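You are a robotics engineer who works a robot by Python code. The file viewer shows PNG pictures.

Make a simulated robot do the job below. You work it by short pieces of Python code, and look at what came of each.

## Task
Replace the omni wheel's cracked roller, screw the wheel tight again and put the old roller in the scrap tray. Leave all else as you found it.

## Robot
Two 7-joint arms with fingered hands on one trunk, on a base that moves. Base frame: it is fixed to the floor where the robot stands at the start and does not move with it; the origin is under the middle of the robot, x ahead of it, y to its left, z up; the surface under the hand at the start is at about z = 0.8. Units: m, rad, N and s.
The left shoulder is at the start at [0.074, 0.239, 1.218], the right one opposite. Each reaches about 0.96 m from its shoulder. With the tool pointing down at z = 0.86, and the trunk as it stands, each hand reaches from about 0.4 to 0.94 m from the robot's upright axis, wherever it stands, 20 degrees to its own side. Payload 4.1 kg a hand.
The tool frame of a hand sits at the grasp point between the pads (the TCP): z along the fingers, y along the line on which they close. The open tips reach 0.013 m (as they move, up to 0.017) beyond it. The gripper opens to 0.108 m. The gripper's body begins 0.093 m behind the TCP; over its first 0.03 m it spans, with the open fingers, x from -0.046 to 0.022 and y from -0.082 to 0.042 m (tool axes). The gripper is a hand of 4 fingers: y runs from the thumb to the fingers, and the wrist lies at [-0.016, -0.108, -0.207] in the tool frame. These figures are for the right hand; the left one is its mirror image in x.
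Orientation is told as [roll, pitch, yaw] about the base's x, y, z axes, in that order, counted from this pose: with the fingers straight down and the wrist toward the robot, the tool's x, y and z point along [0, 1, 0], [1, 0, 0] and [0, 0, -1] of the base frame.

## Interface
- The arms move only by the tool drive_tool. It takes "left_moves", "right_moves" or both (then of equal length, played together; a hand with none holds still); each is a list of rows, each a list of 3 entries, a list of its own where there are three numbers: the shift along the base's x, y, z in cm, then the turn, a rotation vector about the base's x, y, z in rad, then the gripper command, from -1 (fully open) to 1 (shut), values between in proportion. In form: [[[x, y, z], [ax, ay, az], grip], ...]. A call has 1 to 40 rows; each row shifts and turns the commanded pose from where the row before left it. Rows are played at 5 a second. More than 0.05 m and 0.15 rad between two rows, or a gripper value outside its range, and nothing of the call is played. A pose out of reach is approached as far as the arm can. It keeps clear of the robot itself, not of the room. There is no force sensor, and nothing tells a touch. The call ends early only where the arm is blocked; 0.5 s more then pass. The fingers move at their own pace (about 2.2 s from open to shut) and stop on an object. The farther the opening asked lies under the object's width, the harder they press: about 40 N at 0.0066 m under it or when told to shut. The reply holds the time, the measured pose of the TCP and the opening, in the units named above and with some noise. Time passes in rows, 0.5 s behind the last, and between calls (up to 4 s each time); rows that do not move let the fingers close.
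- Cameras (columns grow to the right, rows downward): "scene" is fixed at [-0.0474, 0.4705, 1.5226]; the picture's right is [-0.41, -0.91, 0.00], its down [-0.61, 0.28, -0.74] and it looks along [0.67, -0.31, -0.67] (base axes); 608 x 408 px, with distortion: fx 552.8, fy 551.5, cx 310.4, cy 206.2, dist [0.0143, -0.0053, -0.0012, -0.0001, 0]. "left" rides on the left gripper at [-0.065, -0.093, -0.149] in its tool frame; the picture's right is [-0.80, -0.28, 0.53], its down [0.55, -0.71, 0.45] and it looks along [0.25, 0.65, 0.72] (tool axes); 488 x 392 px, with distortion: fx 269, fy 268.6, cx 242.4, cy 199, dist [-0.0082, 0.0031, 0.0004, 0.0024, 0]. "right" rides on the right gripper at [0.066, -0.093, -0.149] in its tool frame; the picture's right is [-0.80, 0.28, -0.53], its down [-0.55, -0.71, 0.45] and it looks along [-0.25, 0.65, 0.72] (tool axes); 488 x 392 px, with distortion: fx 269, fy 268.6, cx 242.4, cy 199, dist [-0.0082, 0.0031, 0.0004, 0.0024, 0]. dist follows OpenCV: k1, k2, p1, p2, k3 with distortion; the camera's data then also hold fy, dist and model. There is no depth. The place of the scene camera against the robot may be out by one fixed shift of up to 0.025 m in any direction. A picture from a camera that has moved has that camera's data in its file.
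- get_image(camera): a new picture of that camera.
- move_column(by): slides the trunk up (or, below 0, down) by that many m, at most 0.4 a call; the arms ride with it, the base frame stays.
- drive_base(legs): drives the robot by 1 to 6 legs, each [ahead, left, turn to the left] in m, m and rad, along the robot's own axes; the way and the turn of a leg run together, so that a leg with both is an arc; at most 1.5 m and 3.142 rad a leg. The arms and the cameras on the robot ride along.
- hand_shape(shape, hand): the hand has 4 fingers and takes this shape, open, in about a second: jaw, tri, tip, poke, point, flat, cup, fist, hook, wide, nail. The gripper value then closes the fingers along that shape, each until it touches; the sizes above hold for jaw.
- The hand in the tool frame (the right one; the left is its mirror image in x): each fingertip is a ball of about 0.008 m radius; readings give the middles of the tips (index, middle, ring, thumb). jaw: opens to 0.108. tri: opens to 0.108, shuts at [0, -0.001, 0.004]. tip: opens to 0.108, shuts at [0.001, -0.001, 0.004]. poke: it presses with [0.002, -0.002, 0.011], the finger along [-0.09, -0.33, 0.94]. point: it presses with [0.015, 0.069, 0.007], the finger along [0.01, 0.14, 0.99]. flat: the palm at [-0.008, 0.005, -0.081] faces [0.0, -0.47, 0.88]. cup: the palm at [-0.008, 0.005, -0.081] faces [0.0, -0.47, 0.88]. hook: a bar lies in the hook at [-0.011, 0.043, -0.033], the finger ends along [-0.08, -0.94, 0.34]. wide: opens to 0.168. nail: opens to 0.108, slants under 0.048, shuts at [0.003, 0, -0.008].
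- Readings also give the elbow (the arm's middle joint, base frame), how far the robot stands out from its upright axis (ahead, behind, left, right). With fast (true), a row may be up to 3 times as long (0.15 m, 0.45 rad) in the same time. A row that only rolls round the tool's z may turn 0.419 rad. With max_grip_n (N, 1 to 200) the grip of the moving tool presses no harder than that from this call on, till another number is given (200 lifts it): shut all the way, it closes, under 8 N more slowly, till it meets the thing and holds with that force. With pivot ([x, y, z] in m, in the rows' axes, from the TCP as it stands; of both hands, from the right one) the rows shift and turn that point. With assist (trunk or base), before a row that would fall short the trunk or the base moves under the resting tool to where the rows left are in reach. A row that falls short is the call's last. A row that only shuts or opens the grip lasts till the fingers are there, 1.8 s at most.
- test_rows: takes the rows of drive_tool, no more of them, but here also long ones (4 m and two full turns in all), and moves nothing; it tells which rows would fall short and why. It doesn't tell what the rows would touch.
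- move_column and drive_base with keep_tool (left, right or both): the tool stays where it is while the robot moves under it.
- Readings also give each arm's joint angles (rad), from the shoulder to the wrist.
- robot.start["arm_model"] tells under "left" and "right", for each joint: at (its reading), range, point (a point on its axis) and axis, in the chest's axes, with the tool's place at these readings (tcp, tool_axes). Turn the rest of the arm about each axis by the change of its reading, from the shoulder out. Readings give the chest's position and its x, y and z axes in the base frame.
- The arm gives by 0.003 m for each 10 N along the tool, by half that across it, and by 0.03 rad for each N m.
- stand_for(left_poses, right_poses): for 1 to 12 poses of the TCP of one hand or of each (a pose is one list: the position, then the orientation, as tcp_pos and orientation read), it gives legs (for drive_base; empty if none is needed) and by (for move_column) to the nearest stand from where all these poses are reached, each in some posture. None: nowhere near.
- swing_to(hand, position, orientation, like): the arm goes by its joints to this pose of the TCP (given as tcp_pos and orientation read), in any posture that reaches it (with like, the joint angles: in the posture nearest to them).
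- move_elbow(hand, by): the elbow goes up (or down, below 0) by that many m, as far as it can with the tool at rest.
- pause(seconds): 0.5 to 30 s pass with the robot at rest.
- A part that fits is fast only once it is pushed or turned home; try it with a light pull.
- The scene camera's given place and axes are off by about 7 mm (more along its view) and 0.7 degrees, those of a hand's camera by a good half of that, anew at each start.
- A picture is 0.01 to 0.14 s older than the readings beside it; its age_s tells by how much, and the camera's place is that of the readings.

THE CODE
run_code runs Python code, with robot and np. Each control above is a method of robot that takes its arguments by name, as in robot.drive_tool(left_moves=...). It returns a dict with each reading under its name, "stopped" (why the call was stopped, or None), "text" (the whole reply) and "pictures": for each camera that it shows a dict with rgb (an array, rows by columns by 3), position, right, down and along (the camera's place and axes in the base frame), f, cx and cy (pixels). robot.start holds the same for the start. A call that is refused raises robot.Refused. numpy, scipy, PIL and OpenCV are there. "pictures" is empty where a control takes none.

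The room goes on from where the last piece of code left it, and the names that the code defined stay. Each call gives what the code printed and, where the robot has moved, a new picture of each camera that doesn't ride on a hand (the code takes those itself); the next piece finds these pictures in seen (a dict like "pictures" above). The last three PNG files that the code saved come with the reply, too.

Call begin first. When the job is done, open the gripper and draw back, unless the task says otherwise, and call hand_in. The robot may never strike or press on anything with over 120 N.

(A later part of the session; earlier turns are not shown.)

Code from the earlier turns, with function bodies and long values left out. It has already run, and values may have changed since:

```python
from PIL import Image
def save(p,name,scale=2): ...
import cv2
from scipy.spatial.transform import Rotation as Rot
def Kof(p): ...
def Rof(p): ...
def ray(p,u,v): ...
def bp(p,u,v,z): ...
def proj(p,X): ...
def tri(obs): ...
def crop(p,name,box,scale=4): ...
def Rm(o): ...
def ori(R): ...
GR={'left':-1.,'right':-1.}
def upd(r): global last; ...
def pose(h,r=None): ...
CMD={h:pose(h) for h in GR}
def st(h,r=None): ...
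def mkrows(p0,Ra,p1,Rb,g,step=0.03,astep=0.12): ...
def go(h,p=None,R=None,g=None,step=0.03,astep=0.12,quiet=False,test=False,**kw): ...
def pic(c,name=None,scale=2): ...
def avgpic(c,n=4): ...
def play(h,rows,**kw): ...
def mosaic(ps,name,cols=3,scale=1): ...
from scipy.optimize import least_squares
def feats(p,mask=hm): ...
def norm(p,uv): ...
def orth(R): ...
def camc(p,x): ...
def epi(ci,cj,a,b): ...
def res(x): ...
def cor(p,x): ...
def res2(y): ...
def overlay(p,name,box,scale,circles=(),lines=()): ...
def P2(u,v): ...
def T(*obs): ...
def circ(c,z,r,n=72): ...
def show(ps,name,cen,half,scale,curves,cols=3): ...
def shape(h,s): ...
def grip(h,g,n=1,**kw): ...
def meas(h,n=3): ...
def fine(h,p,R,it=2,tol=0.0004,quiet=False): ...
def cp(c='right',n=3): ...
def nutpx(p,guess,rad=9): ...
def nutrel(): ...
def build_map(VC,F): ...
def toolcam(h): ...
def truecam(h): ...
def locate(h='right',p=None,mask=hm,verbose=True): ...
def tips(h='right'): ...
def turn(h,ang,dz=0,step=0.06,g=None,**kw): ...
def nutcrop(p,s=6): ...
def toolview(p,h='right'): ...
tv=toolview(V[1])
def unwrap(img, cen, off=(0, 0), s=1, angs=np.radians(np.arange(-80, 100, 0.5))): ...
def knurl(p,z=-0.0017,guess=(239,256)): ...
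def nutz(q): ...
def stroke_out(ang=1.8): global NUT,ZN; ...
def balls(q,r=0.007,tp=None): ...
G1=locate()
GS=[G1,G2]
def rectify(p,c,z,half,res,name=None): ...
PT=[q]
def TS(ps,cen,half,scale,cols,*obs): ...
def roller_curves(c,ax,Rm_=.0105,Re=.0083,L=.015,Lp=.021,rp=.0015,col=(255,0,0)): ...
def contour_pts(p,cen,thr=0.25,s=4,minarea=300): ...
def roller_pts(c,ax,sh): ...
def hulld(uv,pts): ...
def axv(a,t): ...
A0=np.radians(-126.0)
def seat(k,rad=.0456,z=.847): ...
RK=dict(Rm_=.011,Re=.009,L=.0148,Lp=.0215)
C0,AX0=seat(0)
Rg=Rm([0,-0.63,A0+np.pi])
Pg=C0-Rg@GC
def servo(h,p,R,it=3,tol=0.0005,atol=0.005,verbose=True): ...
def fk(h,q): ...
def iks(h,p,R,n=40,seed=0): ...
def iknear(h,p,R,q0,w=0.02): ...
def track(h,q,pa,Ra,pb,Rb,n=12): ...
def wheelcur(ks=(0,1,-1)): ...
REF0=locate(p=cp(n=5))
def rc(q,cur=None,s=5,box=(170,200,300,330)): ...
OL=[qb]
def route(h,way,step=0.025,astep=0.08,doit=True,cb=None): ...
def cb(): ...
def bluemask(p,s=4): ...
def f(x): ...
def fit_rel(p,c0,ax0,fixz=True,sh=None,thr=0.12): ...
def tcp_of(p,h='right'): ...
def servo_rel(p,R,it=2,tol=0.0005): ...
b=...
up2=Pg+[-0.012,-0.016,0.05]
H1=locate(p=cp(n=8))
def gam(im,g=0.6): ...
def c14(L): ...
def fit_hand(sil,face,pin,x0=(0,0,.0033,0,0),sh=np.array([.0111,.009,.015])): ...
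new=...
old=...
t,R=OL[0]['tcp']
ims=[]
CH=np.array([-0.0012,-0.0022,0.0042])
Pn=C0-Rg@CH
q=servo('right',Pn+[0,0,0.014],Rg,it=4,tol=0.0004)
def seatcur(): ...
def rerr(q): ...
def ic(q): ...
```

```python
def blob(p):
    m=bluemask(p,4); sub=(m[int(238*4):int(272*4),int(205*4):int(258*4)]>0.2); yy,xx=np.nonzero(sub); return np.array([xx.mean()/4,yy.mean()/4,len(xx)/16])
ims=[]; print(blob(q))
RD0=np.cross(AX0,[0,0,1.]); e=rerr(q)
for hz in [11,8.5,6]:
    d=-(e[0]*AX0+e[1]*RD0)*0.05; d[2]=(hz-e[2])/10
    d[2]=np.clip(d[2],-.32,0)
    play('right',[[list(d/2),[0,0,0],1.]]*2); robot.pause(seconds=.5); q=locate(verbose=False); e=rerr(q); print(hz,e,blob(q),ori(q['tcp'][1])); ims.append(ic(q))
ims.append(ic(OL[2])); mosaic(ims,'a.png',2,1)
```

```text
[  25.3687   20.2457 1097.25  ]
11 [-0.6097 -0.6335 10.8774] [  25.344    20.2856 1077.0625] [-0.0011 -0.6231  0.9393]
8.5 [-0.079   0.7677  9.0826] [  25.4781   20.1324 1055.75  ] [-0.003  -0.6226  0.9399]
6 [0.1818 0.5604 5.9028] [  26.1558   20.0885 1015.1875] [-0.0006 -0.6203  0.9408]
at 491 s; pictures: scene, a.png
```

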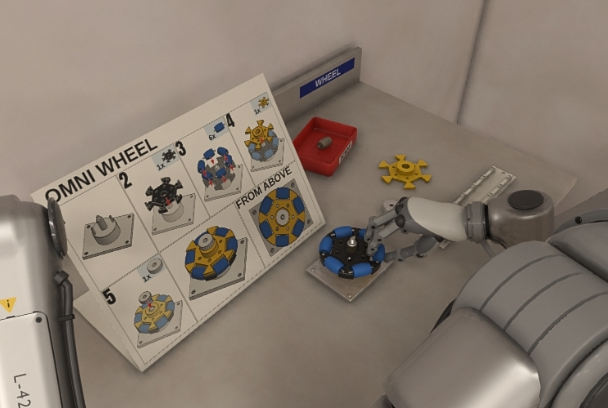

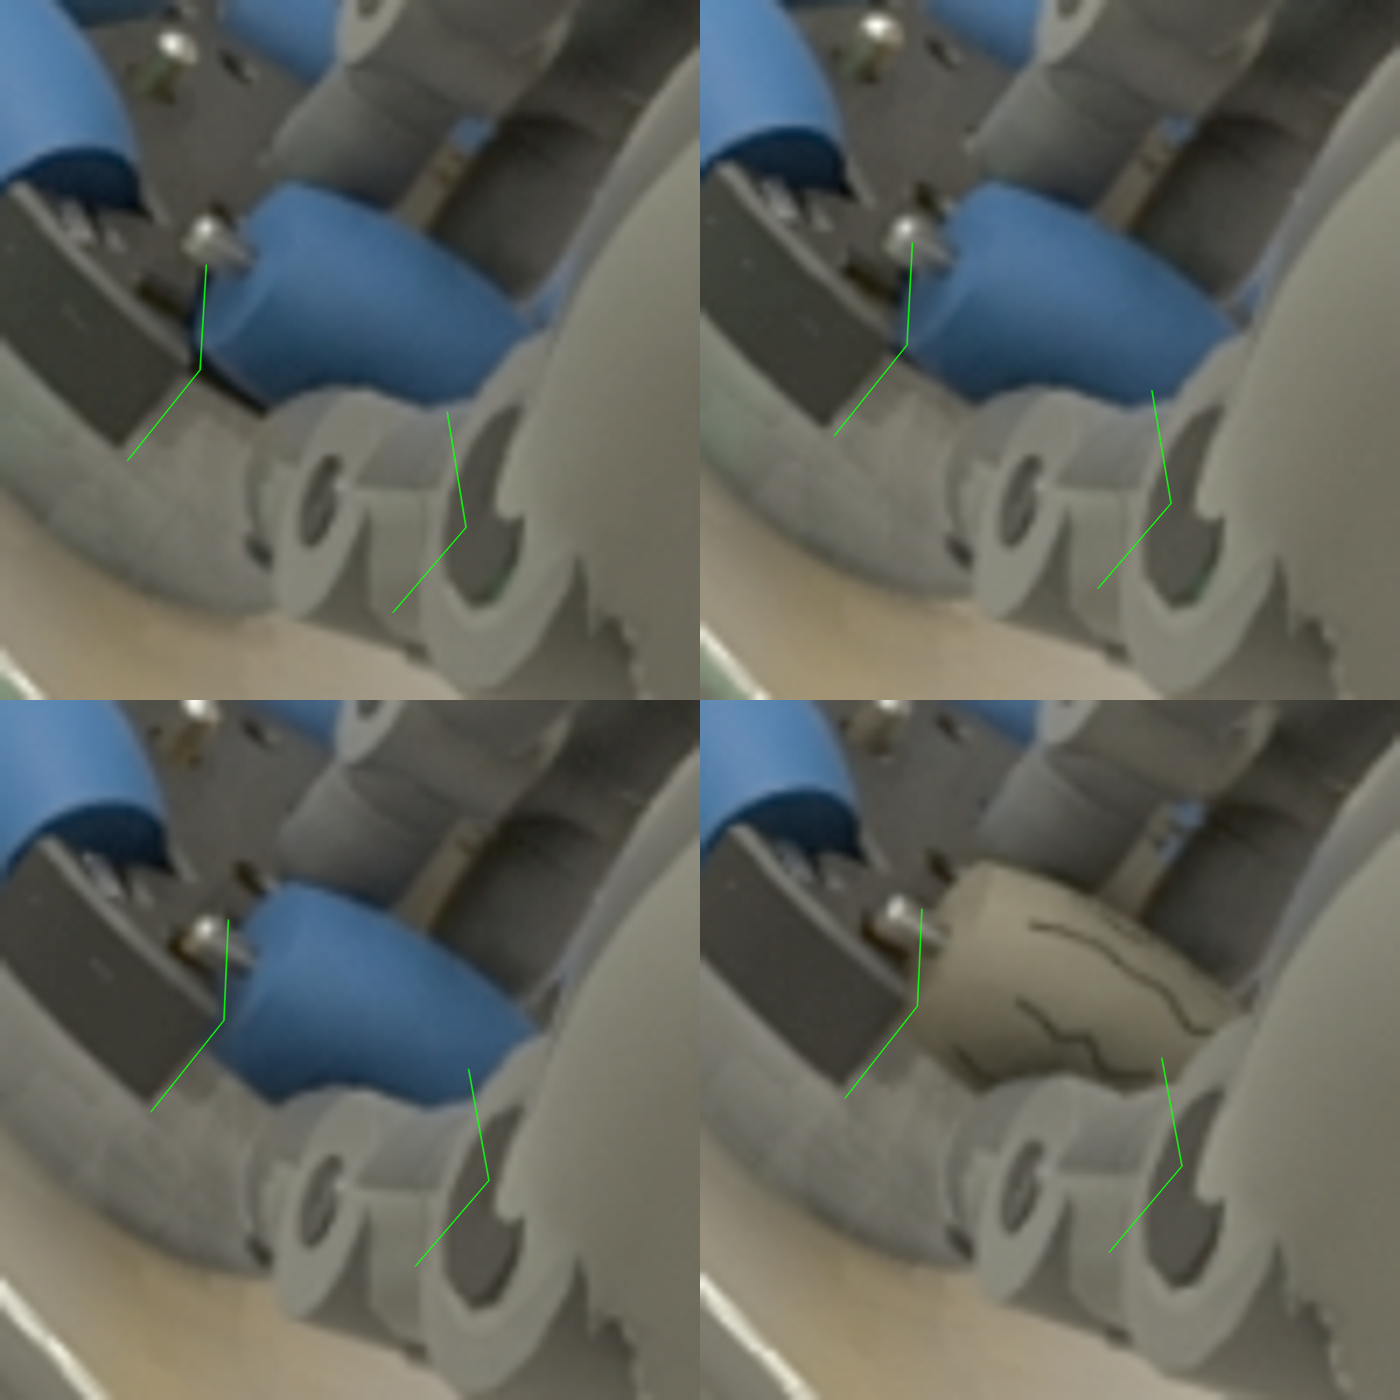

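```python
ims=[]
for hz in [3.5,1.5,0]:
    d=-(e[0]*AX0+e[1]*RD0)*0.03; d[2]=(hz-e[2])/10
    d[2]=np.clip(d[2],-.25,0)
    play('right',[[list(d/2),[0,0,0],1.]]*2); robot.pause(seconds=.5); q=locate(verbose=False); e=rerr(q); print(hz,e,blob(q),ori(q['tcp'][1])); ims.append(ic(q)); tips()
ims.append(ic(OL[0])); mosaic(ims,'a.png',2,1)
```

```text
3.5 [-0.2973  0.958   3.7322] [  26.4702   20.0436 1011.8125] [-0.0015 -0.622   0.9385]
open 0.0165 tips [[0.0096, 0.0145, 0.0046], [-0.0085, 0.0151, 0.0055], [-0.0008, -0.018, 0.0033]]
1.5 [0.2405 1.0647 2.4453] [ 26.3065  18.9436 991.3125] [-0.0012 -0.6211  0.9384]
open 0.0156 tips [[0.0096, 0.0145, 0.0046], [-0.0087, 0.0159, 0.0055], [-0.0002, -0.017, 0.0028]]
0 [-0.4734 -0.0429 -0.1857] [ 27.005   19.6463 988.5   ] [-0.0019 -0.6264  0.9396]
open 0.017 tips [[0.0098, 0.0148, 0.0052], [-0.0087, 0.0159, 0.0055], [-0.0001, -0.0178, 0.0027]]
at 496 s; pictures: scene, a.png
```

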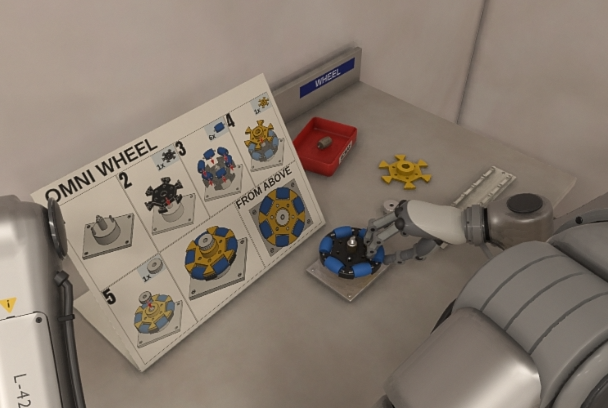

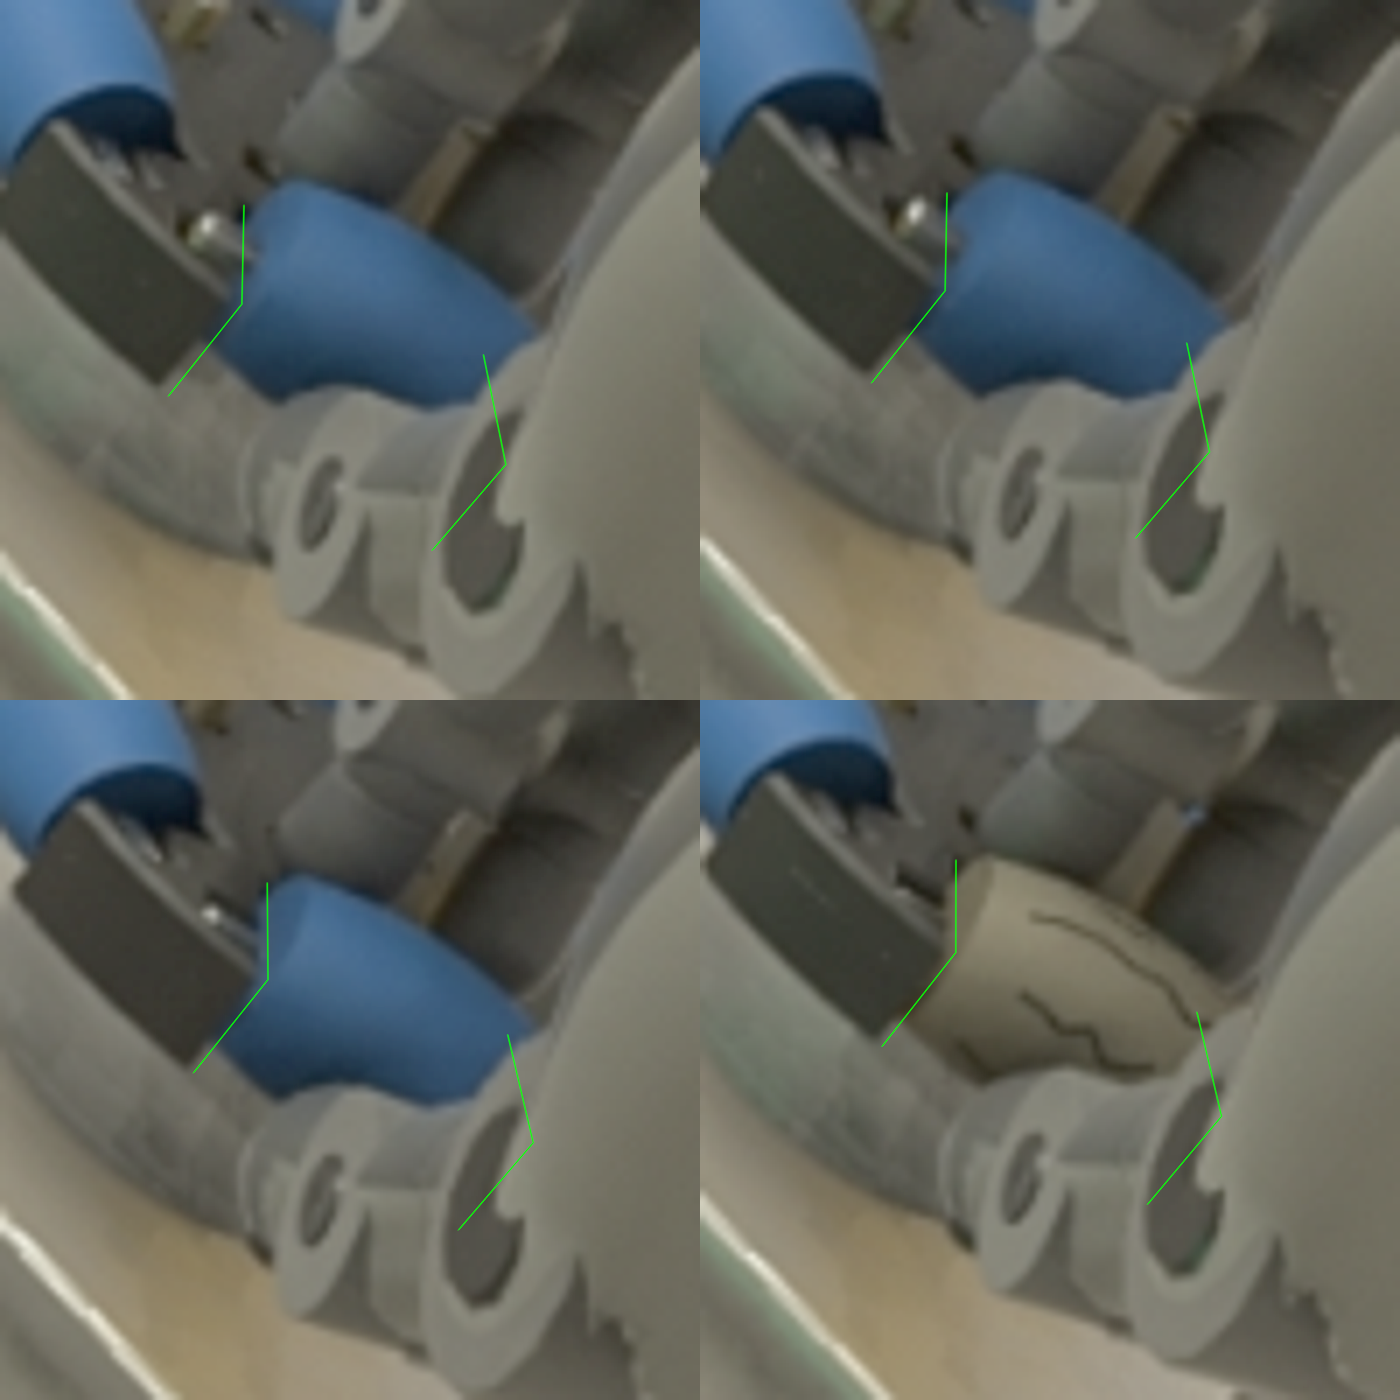

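```python
play('right',[[[0,0,-.08],[0,0,0],1.]]); q=locate(verbose=False); print(rerr(q)); ims=[ic(q)]
grip('right',0.6,2); grip('right',0.5,1); grip('right',0.35,2); q=locate(verbose=False); print(rerr(q)); tips(); ims.append(ic(q)); ims.append(ic(REF0))
mosaic(ims,'a.png',3,0.8)
CMD['right']=(q['tcp'][0],Rg)
go('right',CMD['right'][0]-Rg[:,2]*0.04,step=0.006)
route('right',[([0.47,0.085,0.92],[0,-0.45,0.9]),([0.50,0.08,0.91],[0,-0.2,0.8])])
robot.pause(seconds=.5); N1=locate(p=cp(n=5))
show([N1],'b.png',[0.478,0.132,.85],80,6,sum([roller_curves(*seat(k),**RK)[3:] for k in range(6)],[]),1)
```

```text
[-0.2428 -0.2733 -0.2   ]
[-0.5828 -0.6016 -1.9328]
open 0.035 tips [[0.0088, 0.025, 0.0047], [-0.0086, 0.0251, 0.0047], [-0.0024, -0.0258, 0.003]]
right t 500.8 pos [0.4478 0.0915 0.8808] ori [-0.004 -0.625  0.94 ] open 0.035 stop None q [ 0.714  0.665 -1.524  2.131 -0.546 -0.737  1.417]
right t 501.9 pos [0.4698 0.0848 0.9193] ori [-0.013 -0.445  0.908] open 0.035 stop None q [ 0.977  0.693 -1.576  2.264 -0.155 -0.944  1.361]
right t 503.1 pos [0.5014 0.0784 0.9106] ori [-0.009 -0.198  0.806] open 0.035 stop None q [ 1.164  0.651 -1.581  2.218  0.253 -1.07   1.344]
loc n 463 rms 0.24 tcp [0.502  0.0792 0.9106] ori [-0.0085 -0.1968  0.805 ] read [0.5014 0.0784 0.9106] [-0.009 -0.198  0.806]
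at 504 s; pictures: scene, a.png, b.png
```

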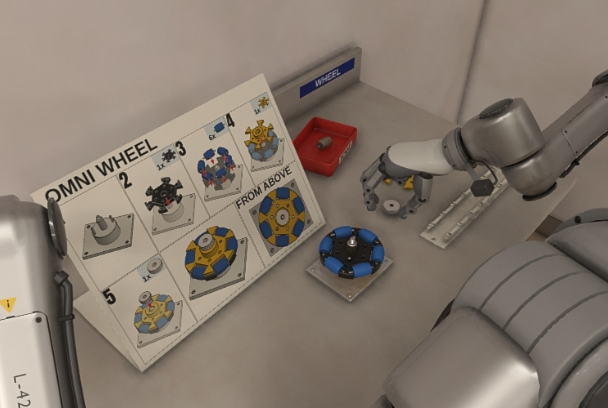

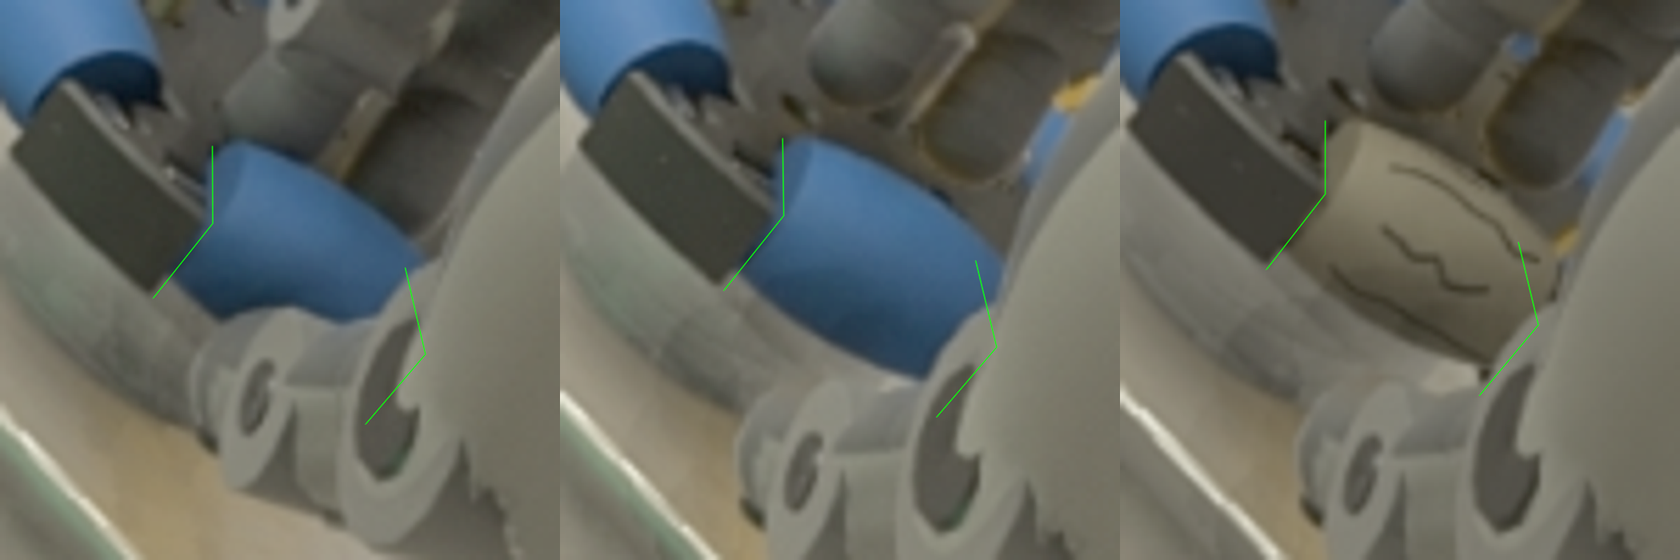

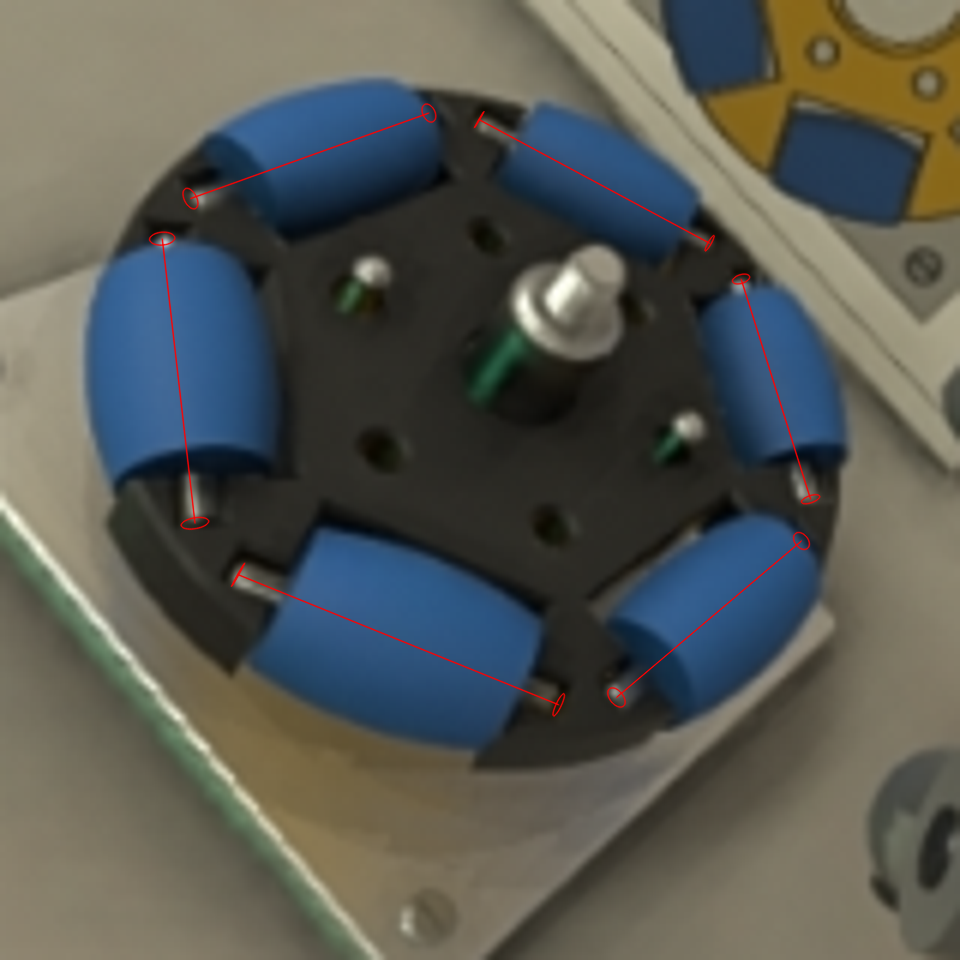

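```python
def yel(p):
    im=np.asarray(p['rgb']).astype(np.float32); y=(im[...,0]-im[...,2])/(im[...,0]+im[...,2]+10)
    return y
def plate_poly(sh):
    Rr,hw,ap,th=sh; P=[]
    for k in range(6):
        a=k*np.pi/3; r=np.array([np.cos(a),np.sin(a)]); t=np.array([-np.sin(a),np.cos(a)]); b=np.arcsin(hw/Rr)
        P+= [ap*r-hw*t,ap*r+hw*t]+[Rr*np.array([np.cos(u),np.sin(u)]) for u in np.linspace(a+b,a+np.pi/3-b,6)]
    return np.array(P)
def plate_R(x): return Rot.from_euler('zxy',[x[5],x[3],x[4]]).as_matrix()
def render_plate(p,x,sh,box,s=6):
    P=plate_poly(sh); R=plate_R(x)
    top=np.c_[P,np.zeros(len(P))]@R.T+x[:3]; bot=top-R[:,2]*sh[3]
    f=lambda X:np.round((((proj(p,X)+.5)-box[:2])*s-.5)*16).astype(np.int32)
    a,b=f(top),f(bot); M=np.zeros(((box[3]-box[1])*s,(box[2]-box[0])*s),np.uint8)
    for i in range(len(a)): cv2.fillConvexPoly(M,np.array([a[i-1],a[i],b[i],b[i-1]]),255,cv2.LINE_8,4)
    cv2.fillPoly(M,[a],255,cv2.LINE_8,4)
    return cv2.resize(M.astype(np.float32)/255,(box[2]-box[0],box[3]-box[1]),interpolation=cv2.INTER_AREA)
HM2=np.full((392,488),1,np.uint8)
cv2.fillPoly(HM2,[np.array([[217,236],[226,205],[255,168],[315,124],[360,124],[488,170],[488,392],[440,392],[362,290],[312,338],[290,340],[240,326],[205,316],[205,282],[250,262],[250,250]])],0)
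def fit_plate(p,x0,sh,fitshape=False,mask=HM2,name=None,prior=None):
    uv=proj(p,circ(x0[:2],x0[2],.06)); box=[int(max(0,uv[:,0].min()-4)),int(max(0,uv[:,1].min()-4)),int(min(488,uv[:,0].max()+4)),int(min(392,uv[:,1].max()+4))]
    sl=(slice(box[1],box[3]),slice(box[0],box[2]))
    y=np.clip((yel(p)[sl]-0.17)/(0.62-0.17),0,1); w=mask[sl].astype(np.float32).copy()
    inner=np.zeros((392,488),np.uint8); cv2.fillPoly(inner,[proj(p,circ(x0[:2],x0[2],.031)).round().astype(np.int32)],1); w*=1-inner[sl]
    x=np.r_[x0,sh].astype(float); n=10 if fitshape else 6
    st_=np.array([3e-4]*3+[.01]*3+[3e-4]*4)
    for sg in (3,1.5,1.,1.,1.):
        bl=lambda m:cv2.GaussianBlur(m*w,(0,0),sg)
        yb=bl(y); F_=lambda x:((bl(render_plate(p,x[:6],x[6:],box))-yb)*w).ravel()
        for it in range(2):
            r=F_(x); J=np.array([(F_(x+st_[i]*np.eye(10)[i])-F_(x-st_[i]*np.eye(10)[i]))/2 for i in range(n)]).T
            ww=1/(1+(r/.15)**2); A=J.T@(J*ww[:,None]); b_=J.T@(ww*r)
            if prior is not None:
                pw=(0.3*st_[:6]/prior)**2; A[:6,:6]+=np.diag(pw); b_[:6]+=pw*(x[:6]-x0)/st_[:6]
            x[:n]-=np.linalg.solve(A+1e-4*np.eye(n),b_)*st_[:n]
    if name:
        P=plate_poly(x[6:]); top=np.c_[P,np.zeros(len(P))]@plate_R(x).T+x[:3]
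        return x,overlay(p,None,(130,170,320,370),3,lines=[(proj(p,np.vstack([top,top[:1]])),(255,0,0))])
    return x
PS=np.array([.0552,.0156,.0332,.0055])
x,im1=fit_plate(PT[0],np.array([.6785,-.0795,.806,0,0,A0+0.3]),PS,True,name=1); print(x[:3],np.degrees(x[3:6]),x[6:]*1000)
ims=[im1]
for g in (G1,GS[3],GS[-1]):
    x0=np.r_[g['tcp'][0]-[0,0,.0129],0,0,A0]
    x,im=fit_plate(g,x0,PS,name=1); print(x[:3],np.degrees(x[3:6]),g['tcp'][0]); ims.append(im)
mosaic(ims,'a.png',2,1)
```

```text
[ 0.6818 -0.079   0.8007] [  -0.1346    0.1347 -110.7812] [57.1276 16.4827 34.4835  4.8747]
[0.4901 0.1491 0.855 ] [  -1.1386   -0.4531 -125.8287] [0.4904 0.1497 0.8677]
[0.4885 0.1484 0.8787] [   0.7033    1.9577 -126.9041] [0.4899 0.1496 0.8925]
[0.4875 0.148  0.9081] [  -0.0611    0.0196 -127.8929] [0.4883 0.1492 0.9216]
at 504 s; pictures: a.png
```

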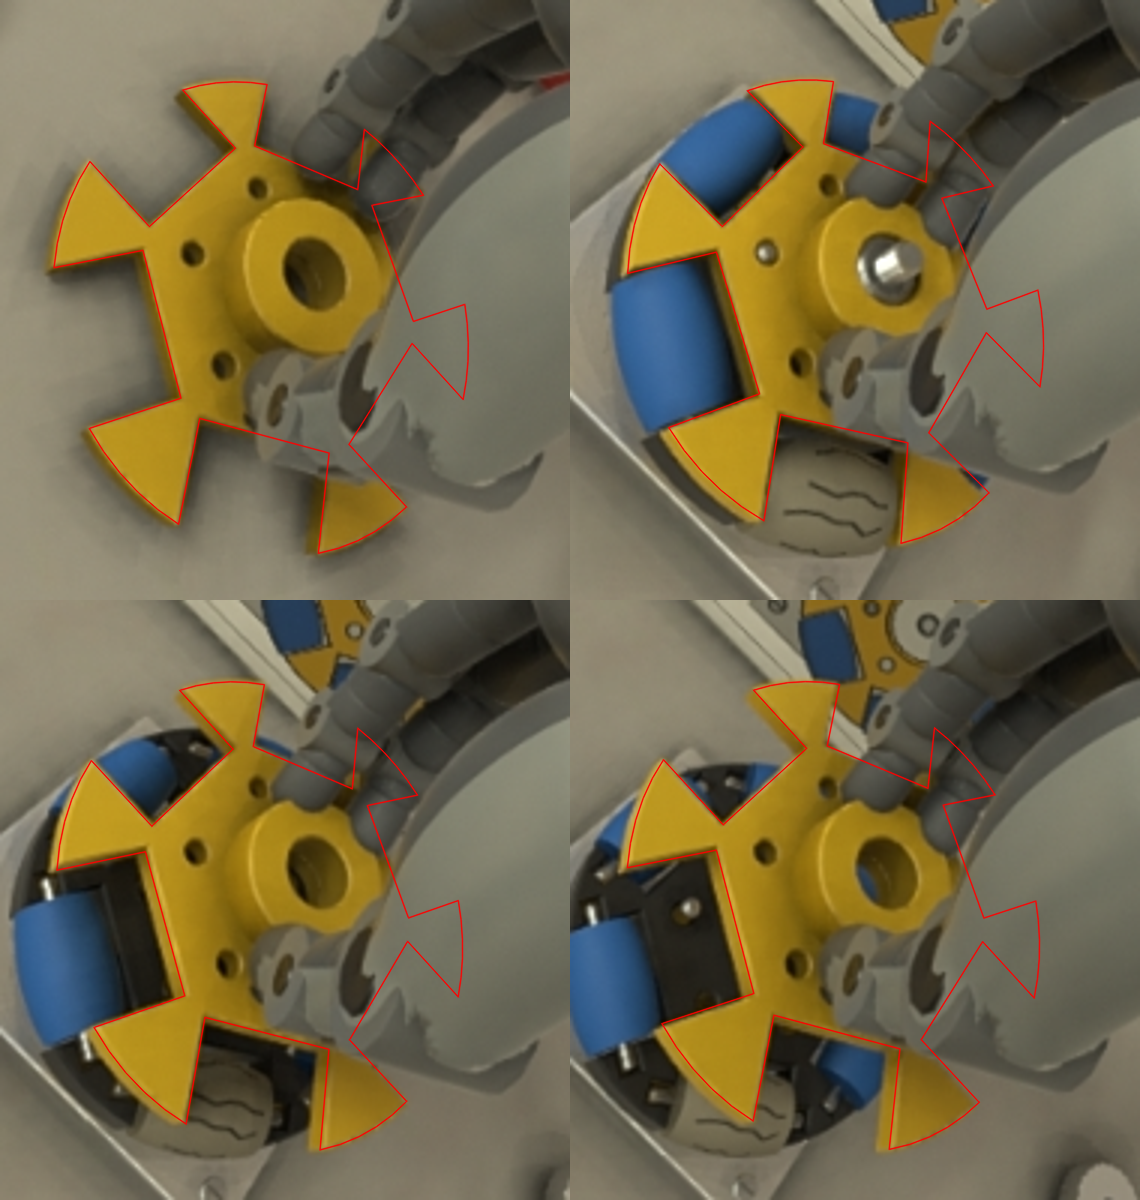

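```python
PS=np.array([.0552,.0159,.0333,.0047])
x=fit_plate(PT[0],np.array([.6785,-.0795,.806,0,0,A0+0.27]),PS); print(x[:3],np.degrees(x[3:6]),PT[0]['tcp'][0])
grip('right',0.2,2)
route('right',[([0.60,-0.01,0.92],[0,-0.1,0.9]),([0.679,-0.079,0.87],[0,0,1.0]),([0.679,-0.079,0.845],[0,0,1.0])])
robot.pause(seconds=.5); q=cp(n=3); t,R=tcp_of(q)
x,im=fit_plate(q,x[:6],PS,name=1); print(x[:3],np.degrees(x[3:6]),t); Image.fromarray(im).save('a.png')
```

```text
[ 0.6782 -0.0803  0.8065] [  -0.1036    0.0743 -110.784 ] [ 0.6796 -0.0783  0.8193]
right t 506.2 pos [ 0.602  -0.0111  0.92  ] ori [-0.009 -0.097  0.901] open 0.0406 stop None q [ 1.344  0.878 -1.651  2.044  0.651 -0.641  1.021]
right t 507.6 pos [ 0.6833 -0.0781  0.8679] ori [-0.003 -0.001  1.004] open 0.0408 stop None q [ 1.555  0.794 -1.997  1.7    1.23  -0.241  0.504]
right t 508.3 pos [ 0.6824 -0.0784  0.8439] ori [-0.006  0.005  1.002] open 0.0408 stop None q [ 1.496  0.775 -1.974  1.665  1.173 -0.248  0.522]
[ 0.6805 -0.0769  0.8073] [  -0.0112    0.3065 -110.1528] [ 0.6828 -0.0775  0.8452]
at 509 s; pictures: scene, a.png
```

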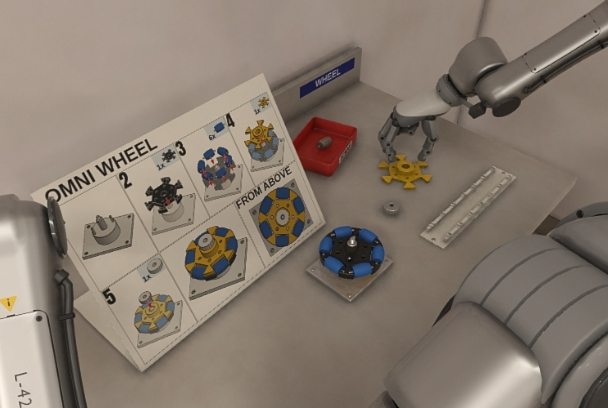

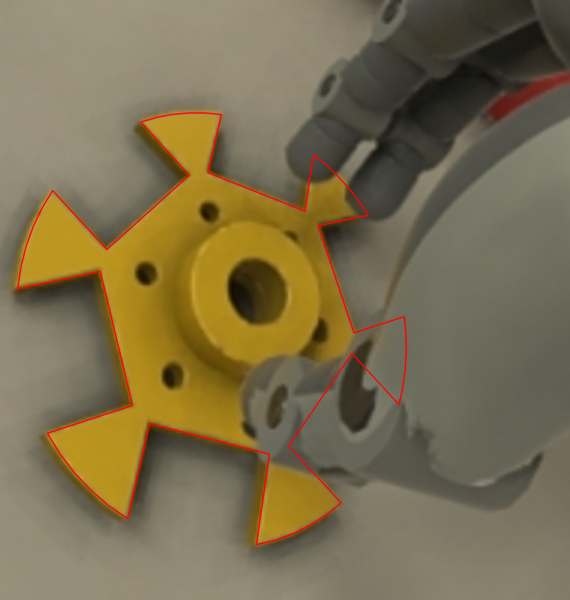

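```python
XP=x[:6].copy()
def plate_rel(n=2):
    global XP
    q=cp(n=n); t,R=tcp_of(q); q['tcp']=(t,R)
    x=fit_plate(q,XP,PS); return q,x,t-x[:3]
def servo_plate(h,it=2):
    for k in range(it+1):
        robot.pause(seconds=.5); q,x,d=plate_rel(); dp=np.array([0,0,h])-d; dr=Rot.from_matrix(Rm([0,0,1.0])@q['tcp'][1].T).as_rotvec()
        print(' err',-dp*1000,-dr,np.degrees(x[3:6]))
        if np.linalg.norm(dp)>.008: raise RuntimeError
        if k==it or np.linalg.norm(dp)<.0005: break
        play('right',[[list(dp*75),list(dr*.7*(np.linalg.norm(dr)>.004)),GR['right']]])
    CMD['right']=(q['tcp'][0],Rm([0,0,1.0]))
servo_plate(0.038,1)
play('right',[[[0,0,-.5],[0,0,0],GR['right']]]*4); servo_plate(0.018,2)
play('right',[[[0,0,-.15],[0,0,0],GR['right']]]*3); servo_plate(0.0133,2); tips()
grip('right',1,3,max_grip_n=8); robot.pause(seconds=1); tips()
q,x,d=plate_rel(); print(d*1000,np.degrees(x[3:6]))
overlay(q,'a.png',(130,170,320,370),4)
```

```text
err [ 2.1727 -0.6183  0.0963] [-0.0057 -0.0019  0.0031] [  -0.071     0.0392 -110.1713]
 err [ 0.1228 -0.4669 -0.6697] [-0.0065 -0.0016  0.0021] [  -0.0491    0.2015 -110.1653]
 err [-1.1805 -1.8892 -1.1216] [-0.0067 -0.001   0.0003] [  -0.2806   -0.0768 -110.3434]
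 err [-0.6336 -0.5323 -0.9101] [ 0.0013 -0.0025  0.0024] [  -0.1655    0.0617 -110.2355]
 err [-0.6758 -0.424   0.3334] [ 0.0021 -0.0044  0.0029] [  -0.0976   -0.215  -110.1824]
 err [0.4173 0.0289 1.5596] [ 0.0021 -0.0014  0.0022] [  -0.0496    0.0205 -110.2445]
 err [ 0.103  -0.4724 -0.0248] [ 0.0008 -0.004   0.0022] [  -0.2007    0.0202 -110.2544]
open 0.0408 tips [[0.0105, 0.0291, 0.0046], [-0.0094, 0.0292, 0.0034], [-0.0019, -0.03, 0.0024]]
open 0.033 tips [[0.0092, 0.0219, 0.0038], [-0.0088, 0.0215, 0.0023], [-0.002, -0.0243, 0.0022]]
[ 1.8884  0.7079 13.2671] [  -0.1376    0.2887 -111.8035]
at 519 s; pictures: scene, a.png
```

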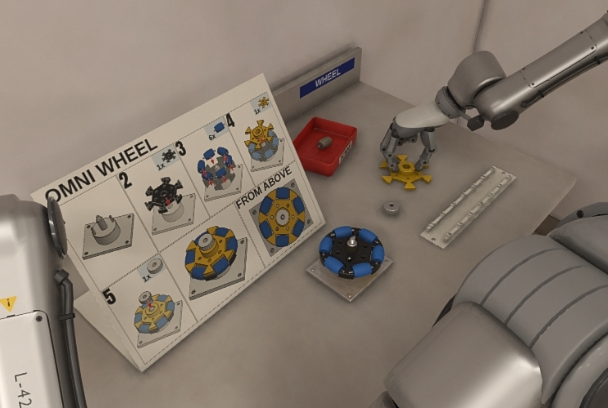

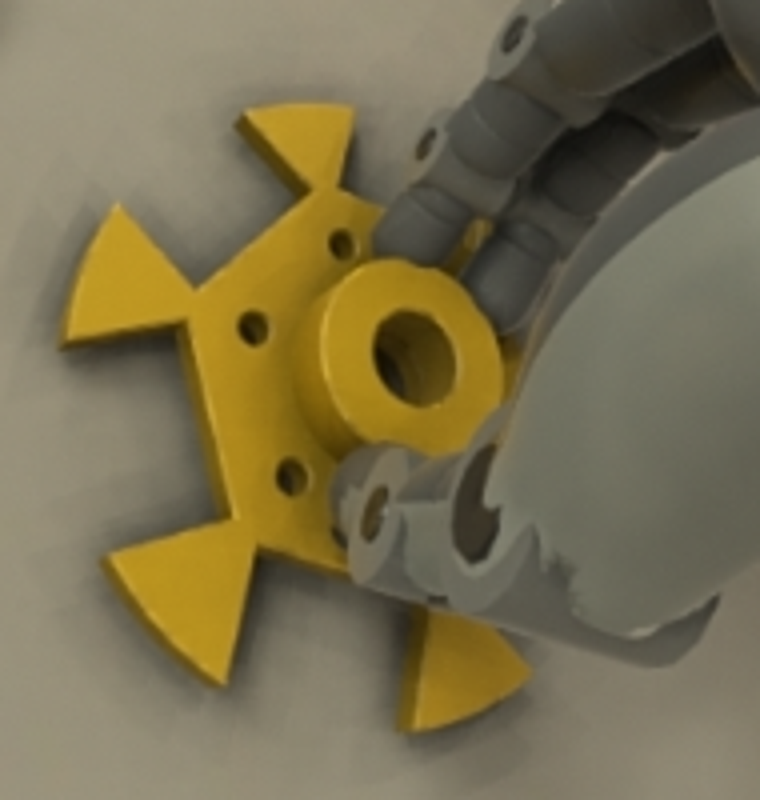

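```python
grip('right',1,5); tips()
def inhand(q,x):
    t,R=q['tcp']; return R.T@(x[:3]-t),R.T@plate_R(x)
def pl_hand(n=3,x0=None):
    q=cp(n=n); t,R=tcp_of(q); q['tcp']=(t,R)
    c=t+R@PH[0]; Rp=R@PH[1]; e=Rot.from_matrix(Rp).as_euler('zxy')
    x=fit_plate(q,np.r_[c,e[1],e[2],e[0]],PS); return q,x
PH=inhand(q,x)
for dz,n in [(.1,5),(.3,5),(.6,5)]:
    play('right',[[[0,0,dz],[0,0,0],1.]]*n); robot.pause(seconds=.5); tips(); q,x=pl_hand(); PH=inhand(q,x); print(PH[0]*1000,np.degrees(x[3:6]),ori(q['tcp'][1]))
overlay(q,'a.png',(130,170,320,370),4)
```

```text
open 0.0306 tips [[0.0097, 0.0217, 0.0042], [-0.0085, 0.0194, 0.0025], [-0.0013, -0.0248, 0.0035]]
open 0.0306 tips [[0.0097, 0.0217, 0.0042], [-0.0085, 0.0194, 0.0025], [-0.0013, -0.0248, 0.0035]]
[ 1.0284 -1.8152 13.3724] [  -1.032    -0.3688 -111.5501] [-0.0023 -0.003   1.0021]
open 0.0306 tips [[0.0097, 0.0217, 0.0042], [-0.0085, 0.0194, 0.0025], [-0.0013, -0.0248, 0.0035]]
[ 1.107  -1.7842 13.3199] [  -1.2014   -0.5686 -111.5906] [-0.0013 -0.0022  1.0035]
open 0.0306 tips [[0.0097, 0.0217, 0.0042], [-0.0085, 0.0194, 0.0025], [-0.0013, -0.0248, 0.0035]]
[ 0.9424 -1.6761 13.6009] [  -0.9982   -0.977  -111.5443] [-0.0017 -0.0017  1.0037]
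at 526 s; pictures: scene, a.png
```

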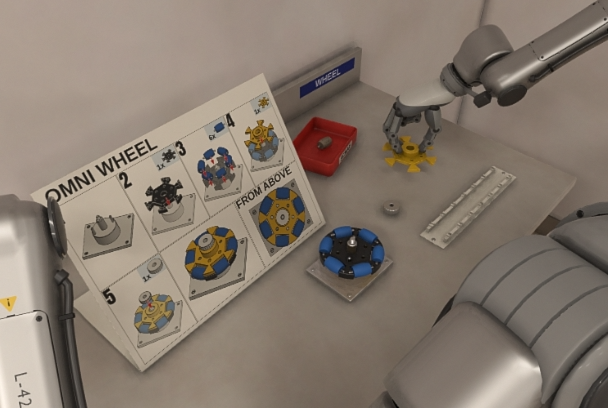

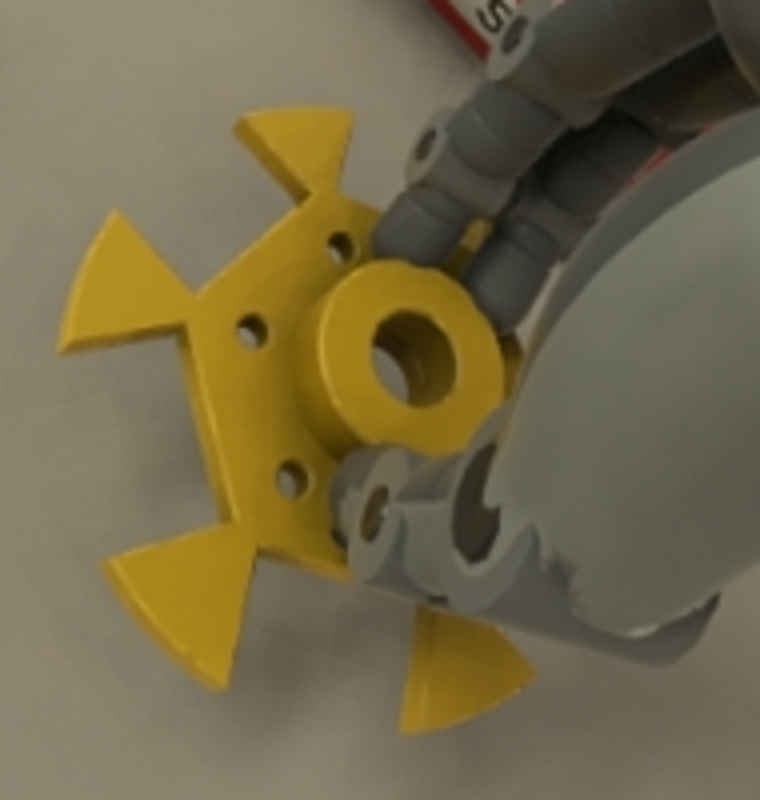

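```python
AP=np.radians(-125.8); WP=np.array([0.4897,0.1494])
def plate_target(h):
    Rt=plate_R([0,0,0,0,0,AP])@PH[1].T; return np.array([*WP,.8548+h])-Rt@PH[0],Rt
pt,Rt=plate_target(0.05); print(pt,ori(Rt))
route('right',[([0.66,-0.08,0.93],Rt)],step=0.015,astep=0.05)
robot.pause(seconds=.5); q,x=pl_hand(); PH=inhand(q,x); print(PH[0]*1000,np.degrees(x[3:6]))
pt,Rt=plate_target(0.05); print(pt,ori(Rt))
route('right',[([pt[0],pt[1],0.93],Rt),(pt,Rt)],step=0.015,astep=0.05)
q=servo('right',pt,Rt,it=2); tips()
def pcur(q):
    t,R=q['tcp']; P=plate_poly(PS); P=np.c_[np.vstack([P,P[:1]]),np.zeros(len(P)+1)]
    return [(proj(q,(P@PH[1].T+PH[0])@R.T+t),(255,0,0))]
overlay(q,'a.png',(110,170,320,390),4,lines=pcur(q))
```

```text
[0.4917 0.1496 0.9184] [ 0.0221 -0.0073  0.7549]
right t 527.7 pos [ 0.6597 -0.0822  0.9279] ori [ 0.017 -0.011  0.751] open 0.0306 stop None q [ 1.48   0.941 -1.777  1.911  0.911 -0.543  0.949]
[ 0.8537 -1.643  13.7992] [   0.0603   -0.7317 -125.847 ]
[0.4917 0.1496 0.9186] [ 0.0253 -0.0016  0.7539]
right t 532.5 pos [0.4901 0.1503 0.9291] ori [ 0.024 -0.003  0.753] open 0.0298 stop None q [ 1.44   0.454 -1.646  2.093  0.613 -1.101  1.485]
right t 533.2 pos [0.4913 0.1493 0.9188] ori [ 0.024 -0.009  0.753] open 0.0298 stop None q [ 1.433  0.45  -1.648  2.086  0.606 -1.098  1.482]
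servo n 377 it 2 err mm [-0.245  -0.7953  0.2134] rad [-0.0045  0.0019  0.0008]
open 0.0288 tips [[0.0084, 0.0207, 0.0045], [-0.0087, 0.0185, 0.0037], [-0.0013, -0.0248, 0.0035]]
at 536 s; pictures: scene, a.png
```

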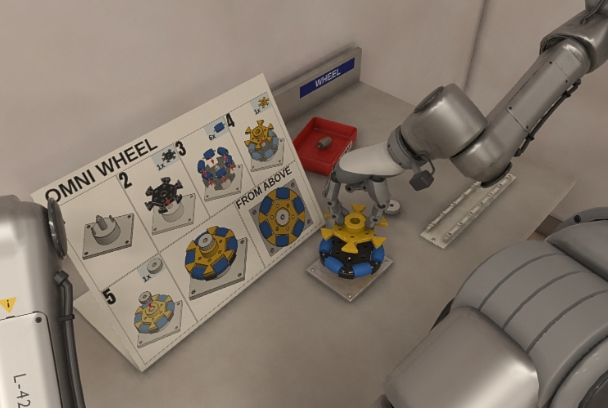

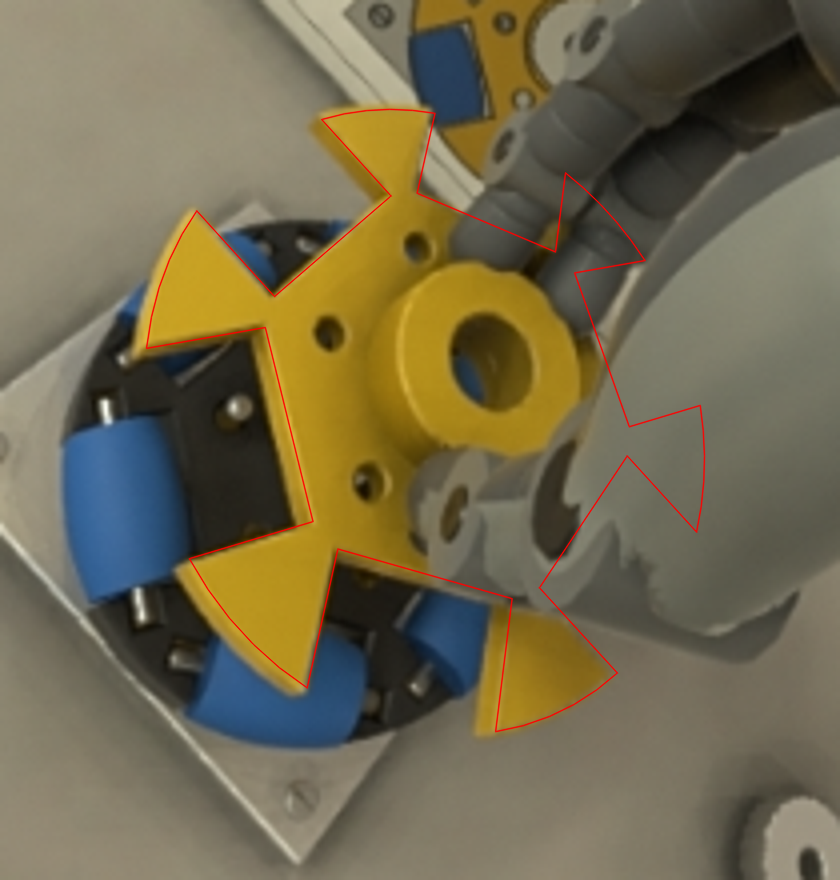

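```python
def pstate(q,fit=True):
    t,R=q['tcp']; c=t+R@PH[0]; e=Rot.from_matrix(R@PH[1]).as_euler('zxy'); x0=np.r_[c,e[1],e[2],e[0]]
    x=fit_plate(q,x0,PS,prior=np.array([.001]*3+[.02]*3))
    f=lambda x:np.r_[(x[:3]-[*WP,.8548])*1000,np.degrees(x[3:5]),np.degrees(x[5]-AP)].round(2)
    print('  by hand',f(x0),' by outline',f(x)); return x
ims=[]
for h in (0.03,0.0195):
    pt,Rt=plate_target(h); go('right',pt,Rt,step=0.005,quiet=True); q=servo('right',pt,Rt,it=3); pstate(q); ims.append(overlay(q,None,(130,170,320,380),3,lines=pcur(q)))
for h in (0.015,0.011):
    pt,Rt=plate_target(h); go('right',pt,Rt,step=0.0015,quiet=True); robot.pause(seconds=.5); q=locate(verbose=False); pstate(q); ims.append(overlay(q,None,(130,170,320,380),3,lines=pcur(q)))
mosaic(ims,'a.png',2,1)
```

```text
servo n 361 it 2 err mm [-0.0793  0.2097 -0.0722] rad [ 0.0029 -0.0008  0.0004]
  by hand [-0.07  0.25 29.93  0.17 -0.05  0.02]  by outline [-1.33  0.34 30.04  1.79 -0.12  0.58]
servo n 357 it 3 err mm [ 0.2841 -0.4166 -0.3401] rad [-0.0055  0.0035  0.0017]
  by hand [ 0.24 -0.5  19.17 -0.31  0.2   0.1 ]  by outline [-1.21 -0.24 19.22  0.51  1.34  0.82]
  by hand [-0.28  0.23 16.73 -0.32  0.23  0.09]  by outline [-1.6   0.35 16.51  0.83  0.95  0.92]
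  by hand [ 0.11 -0.36 12.88 -0.36  0.24  0.01]  by outline [-0.78 -0.04 12.91 -0.82 -0.99  0.67]
at 549 s; pictures: scene, a.png
```

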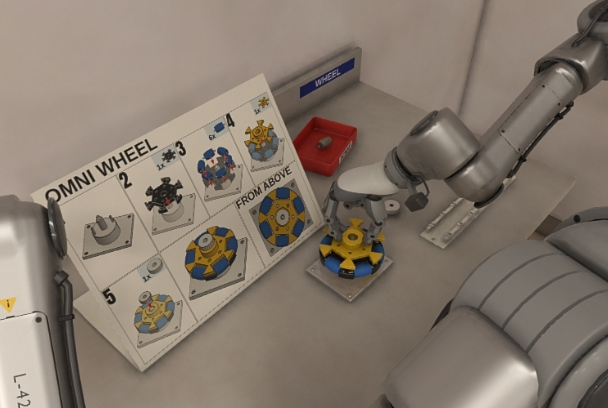

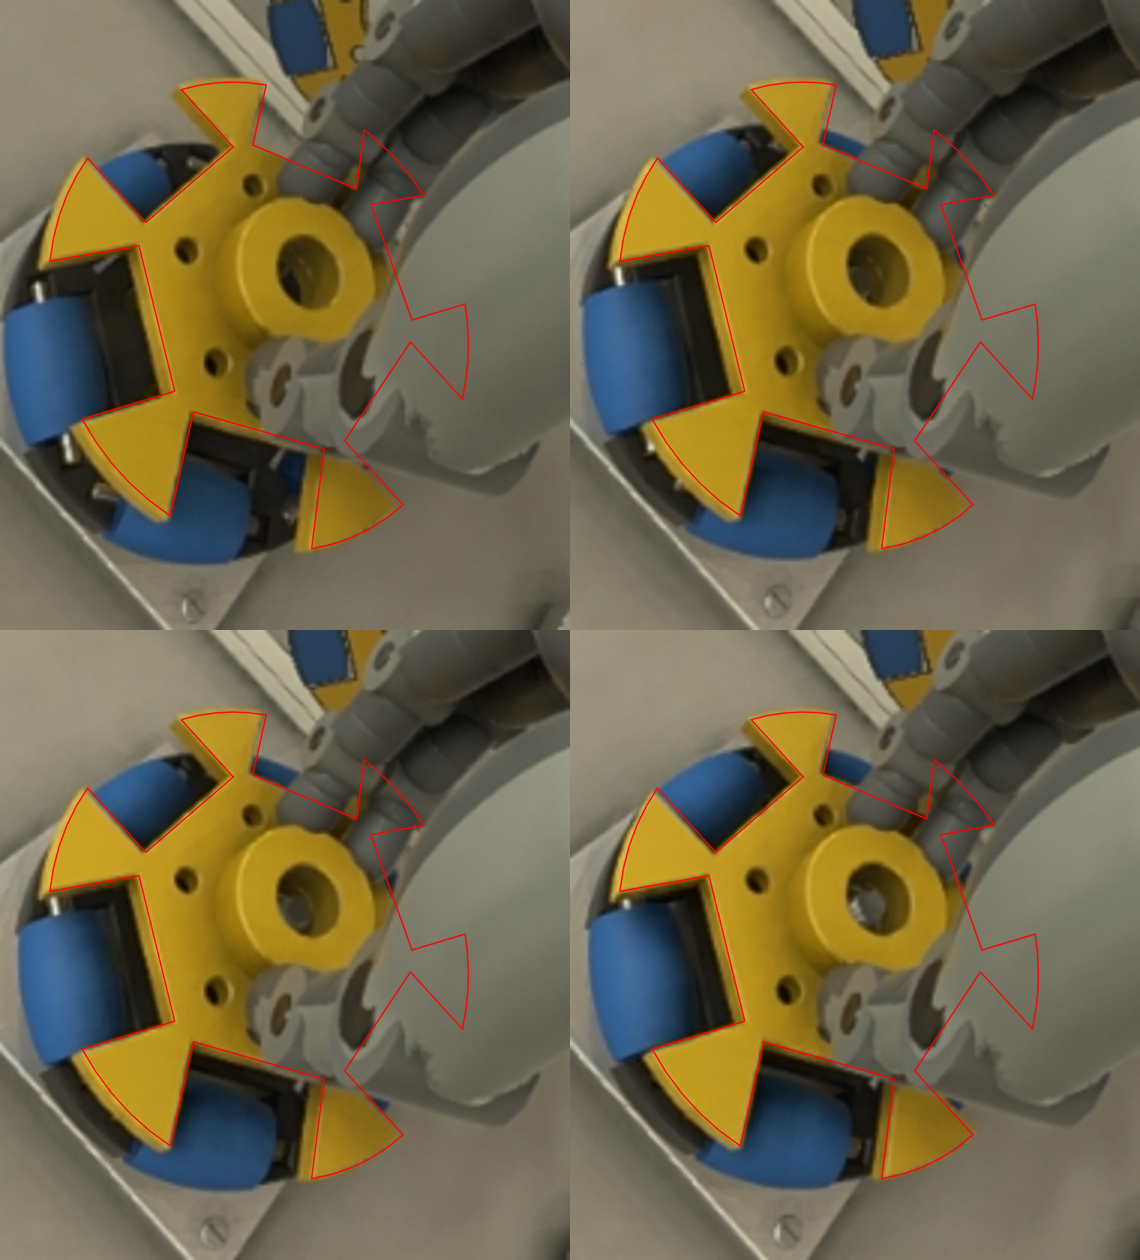

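```python
ims=[]
play('right',[[[0,0,0],[0,0,-0.003],1.]])
for i in range(4):
    play('right',[[[0,0,-.11],[0,0,0],1.]]*2); robot.pause(seconds=.5); q=locate(verbose=False); pstate(q); ims.append(overlay(q,None,(130,170,320,380),3,lines=pcur(q)))
mosaic(ims,'a.png',2,1); tips()
```

```text
by hand [ 0.17 -0.01 11.   -0.38  0.21 -0.46]  by outline [-0.55  0.04 10.94 -1.31 -1.53  0.29]
  by hand [ 0.13 -0.3   9.   -0.34  0.17 -0.45]  by outline [-0.63 -0.13  8.81 -0.86 -1.35  0.07]
  by hand [ 0.19 -0.28  5.8  -0.32  0.18 -0.4 ]  by outline [-0.16 -0.3   5.73 -1.   -1.93 -0.19]
  by hand [ 0.4  -0.21  2.33 -0.32  0.16 -0.43]  by outline [ 0.16 -0.19  2.68 -1.58 -1.73 -0.35]
open 0.0299 tips [[0.009, 0.0203, 0.0042], [-0.0087, 0.0197, 0.0025], [-0.0013, -0.0248, 0.0035]]
at 555 s; pictures: scene, a.png
```

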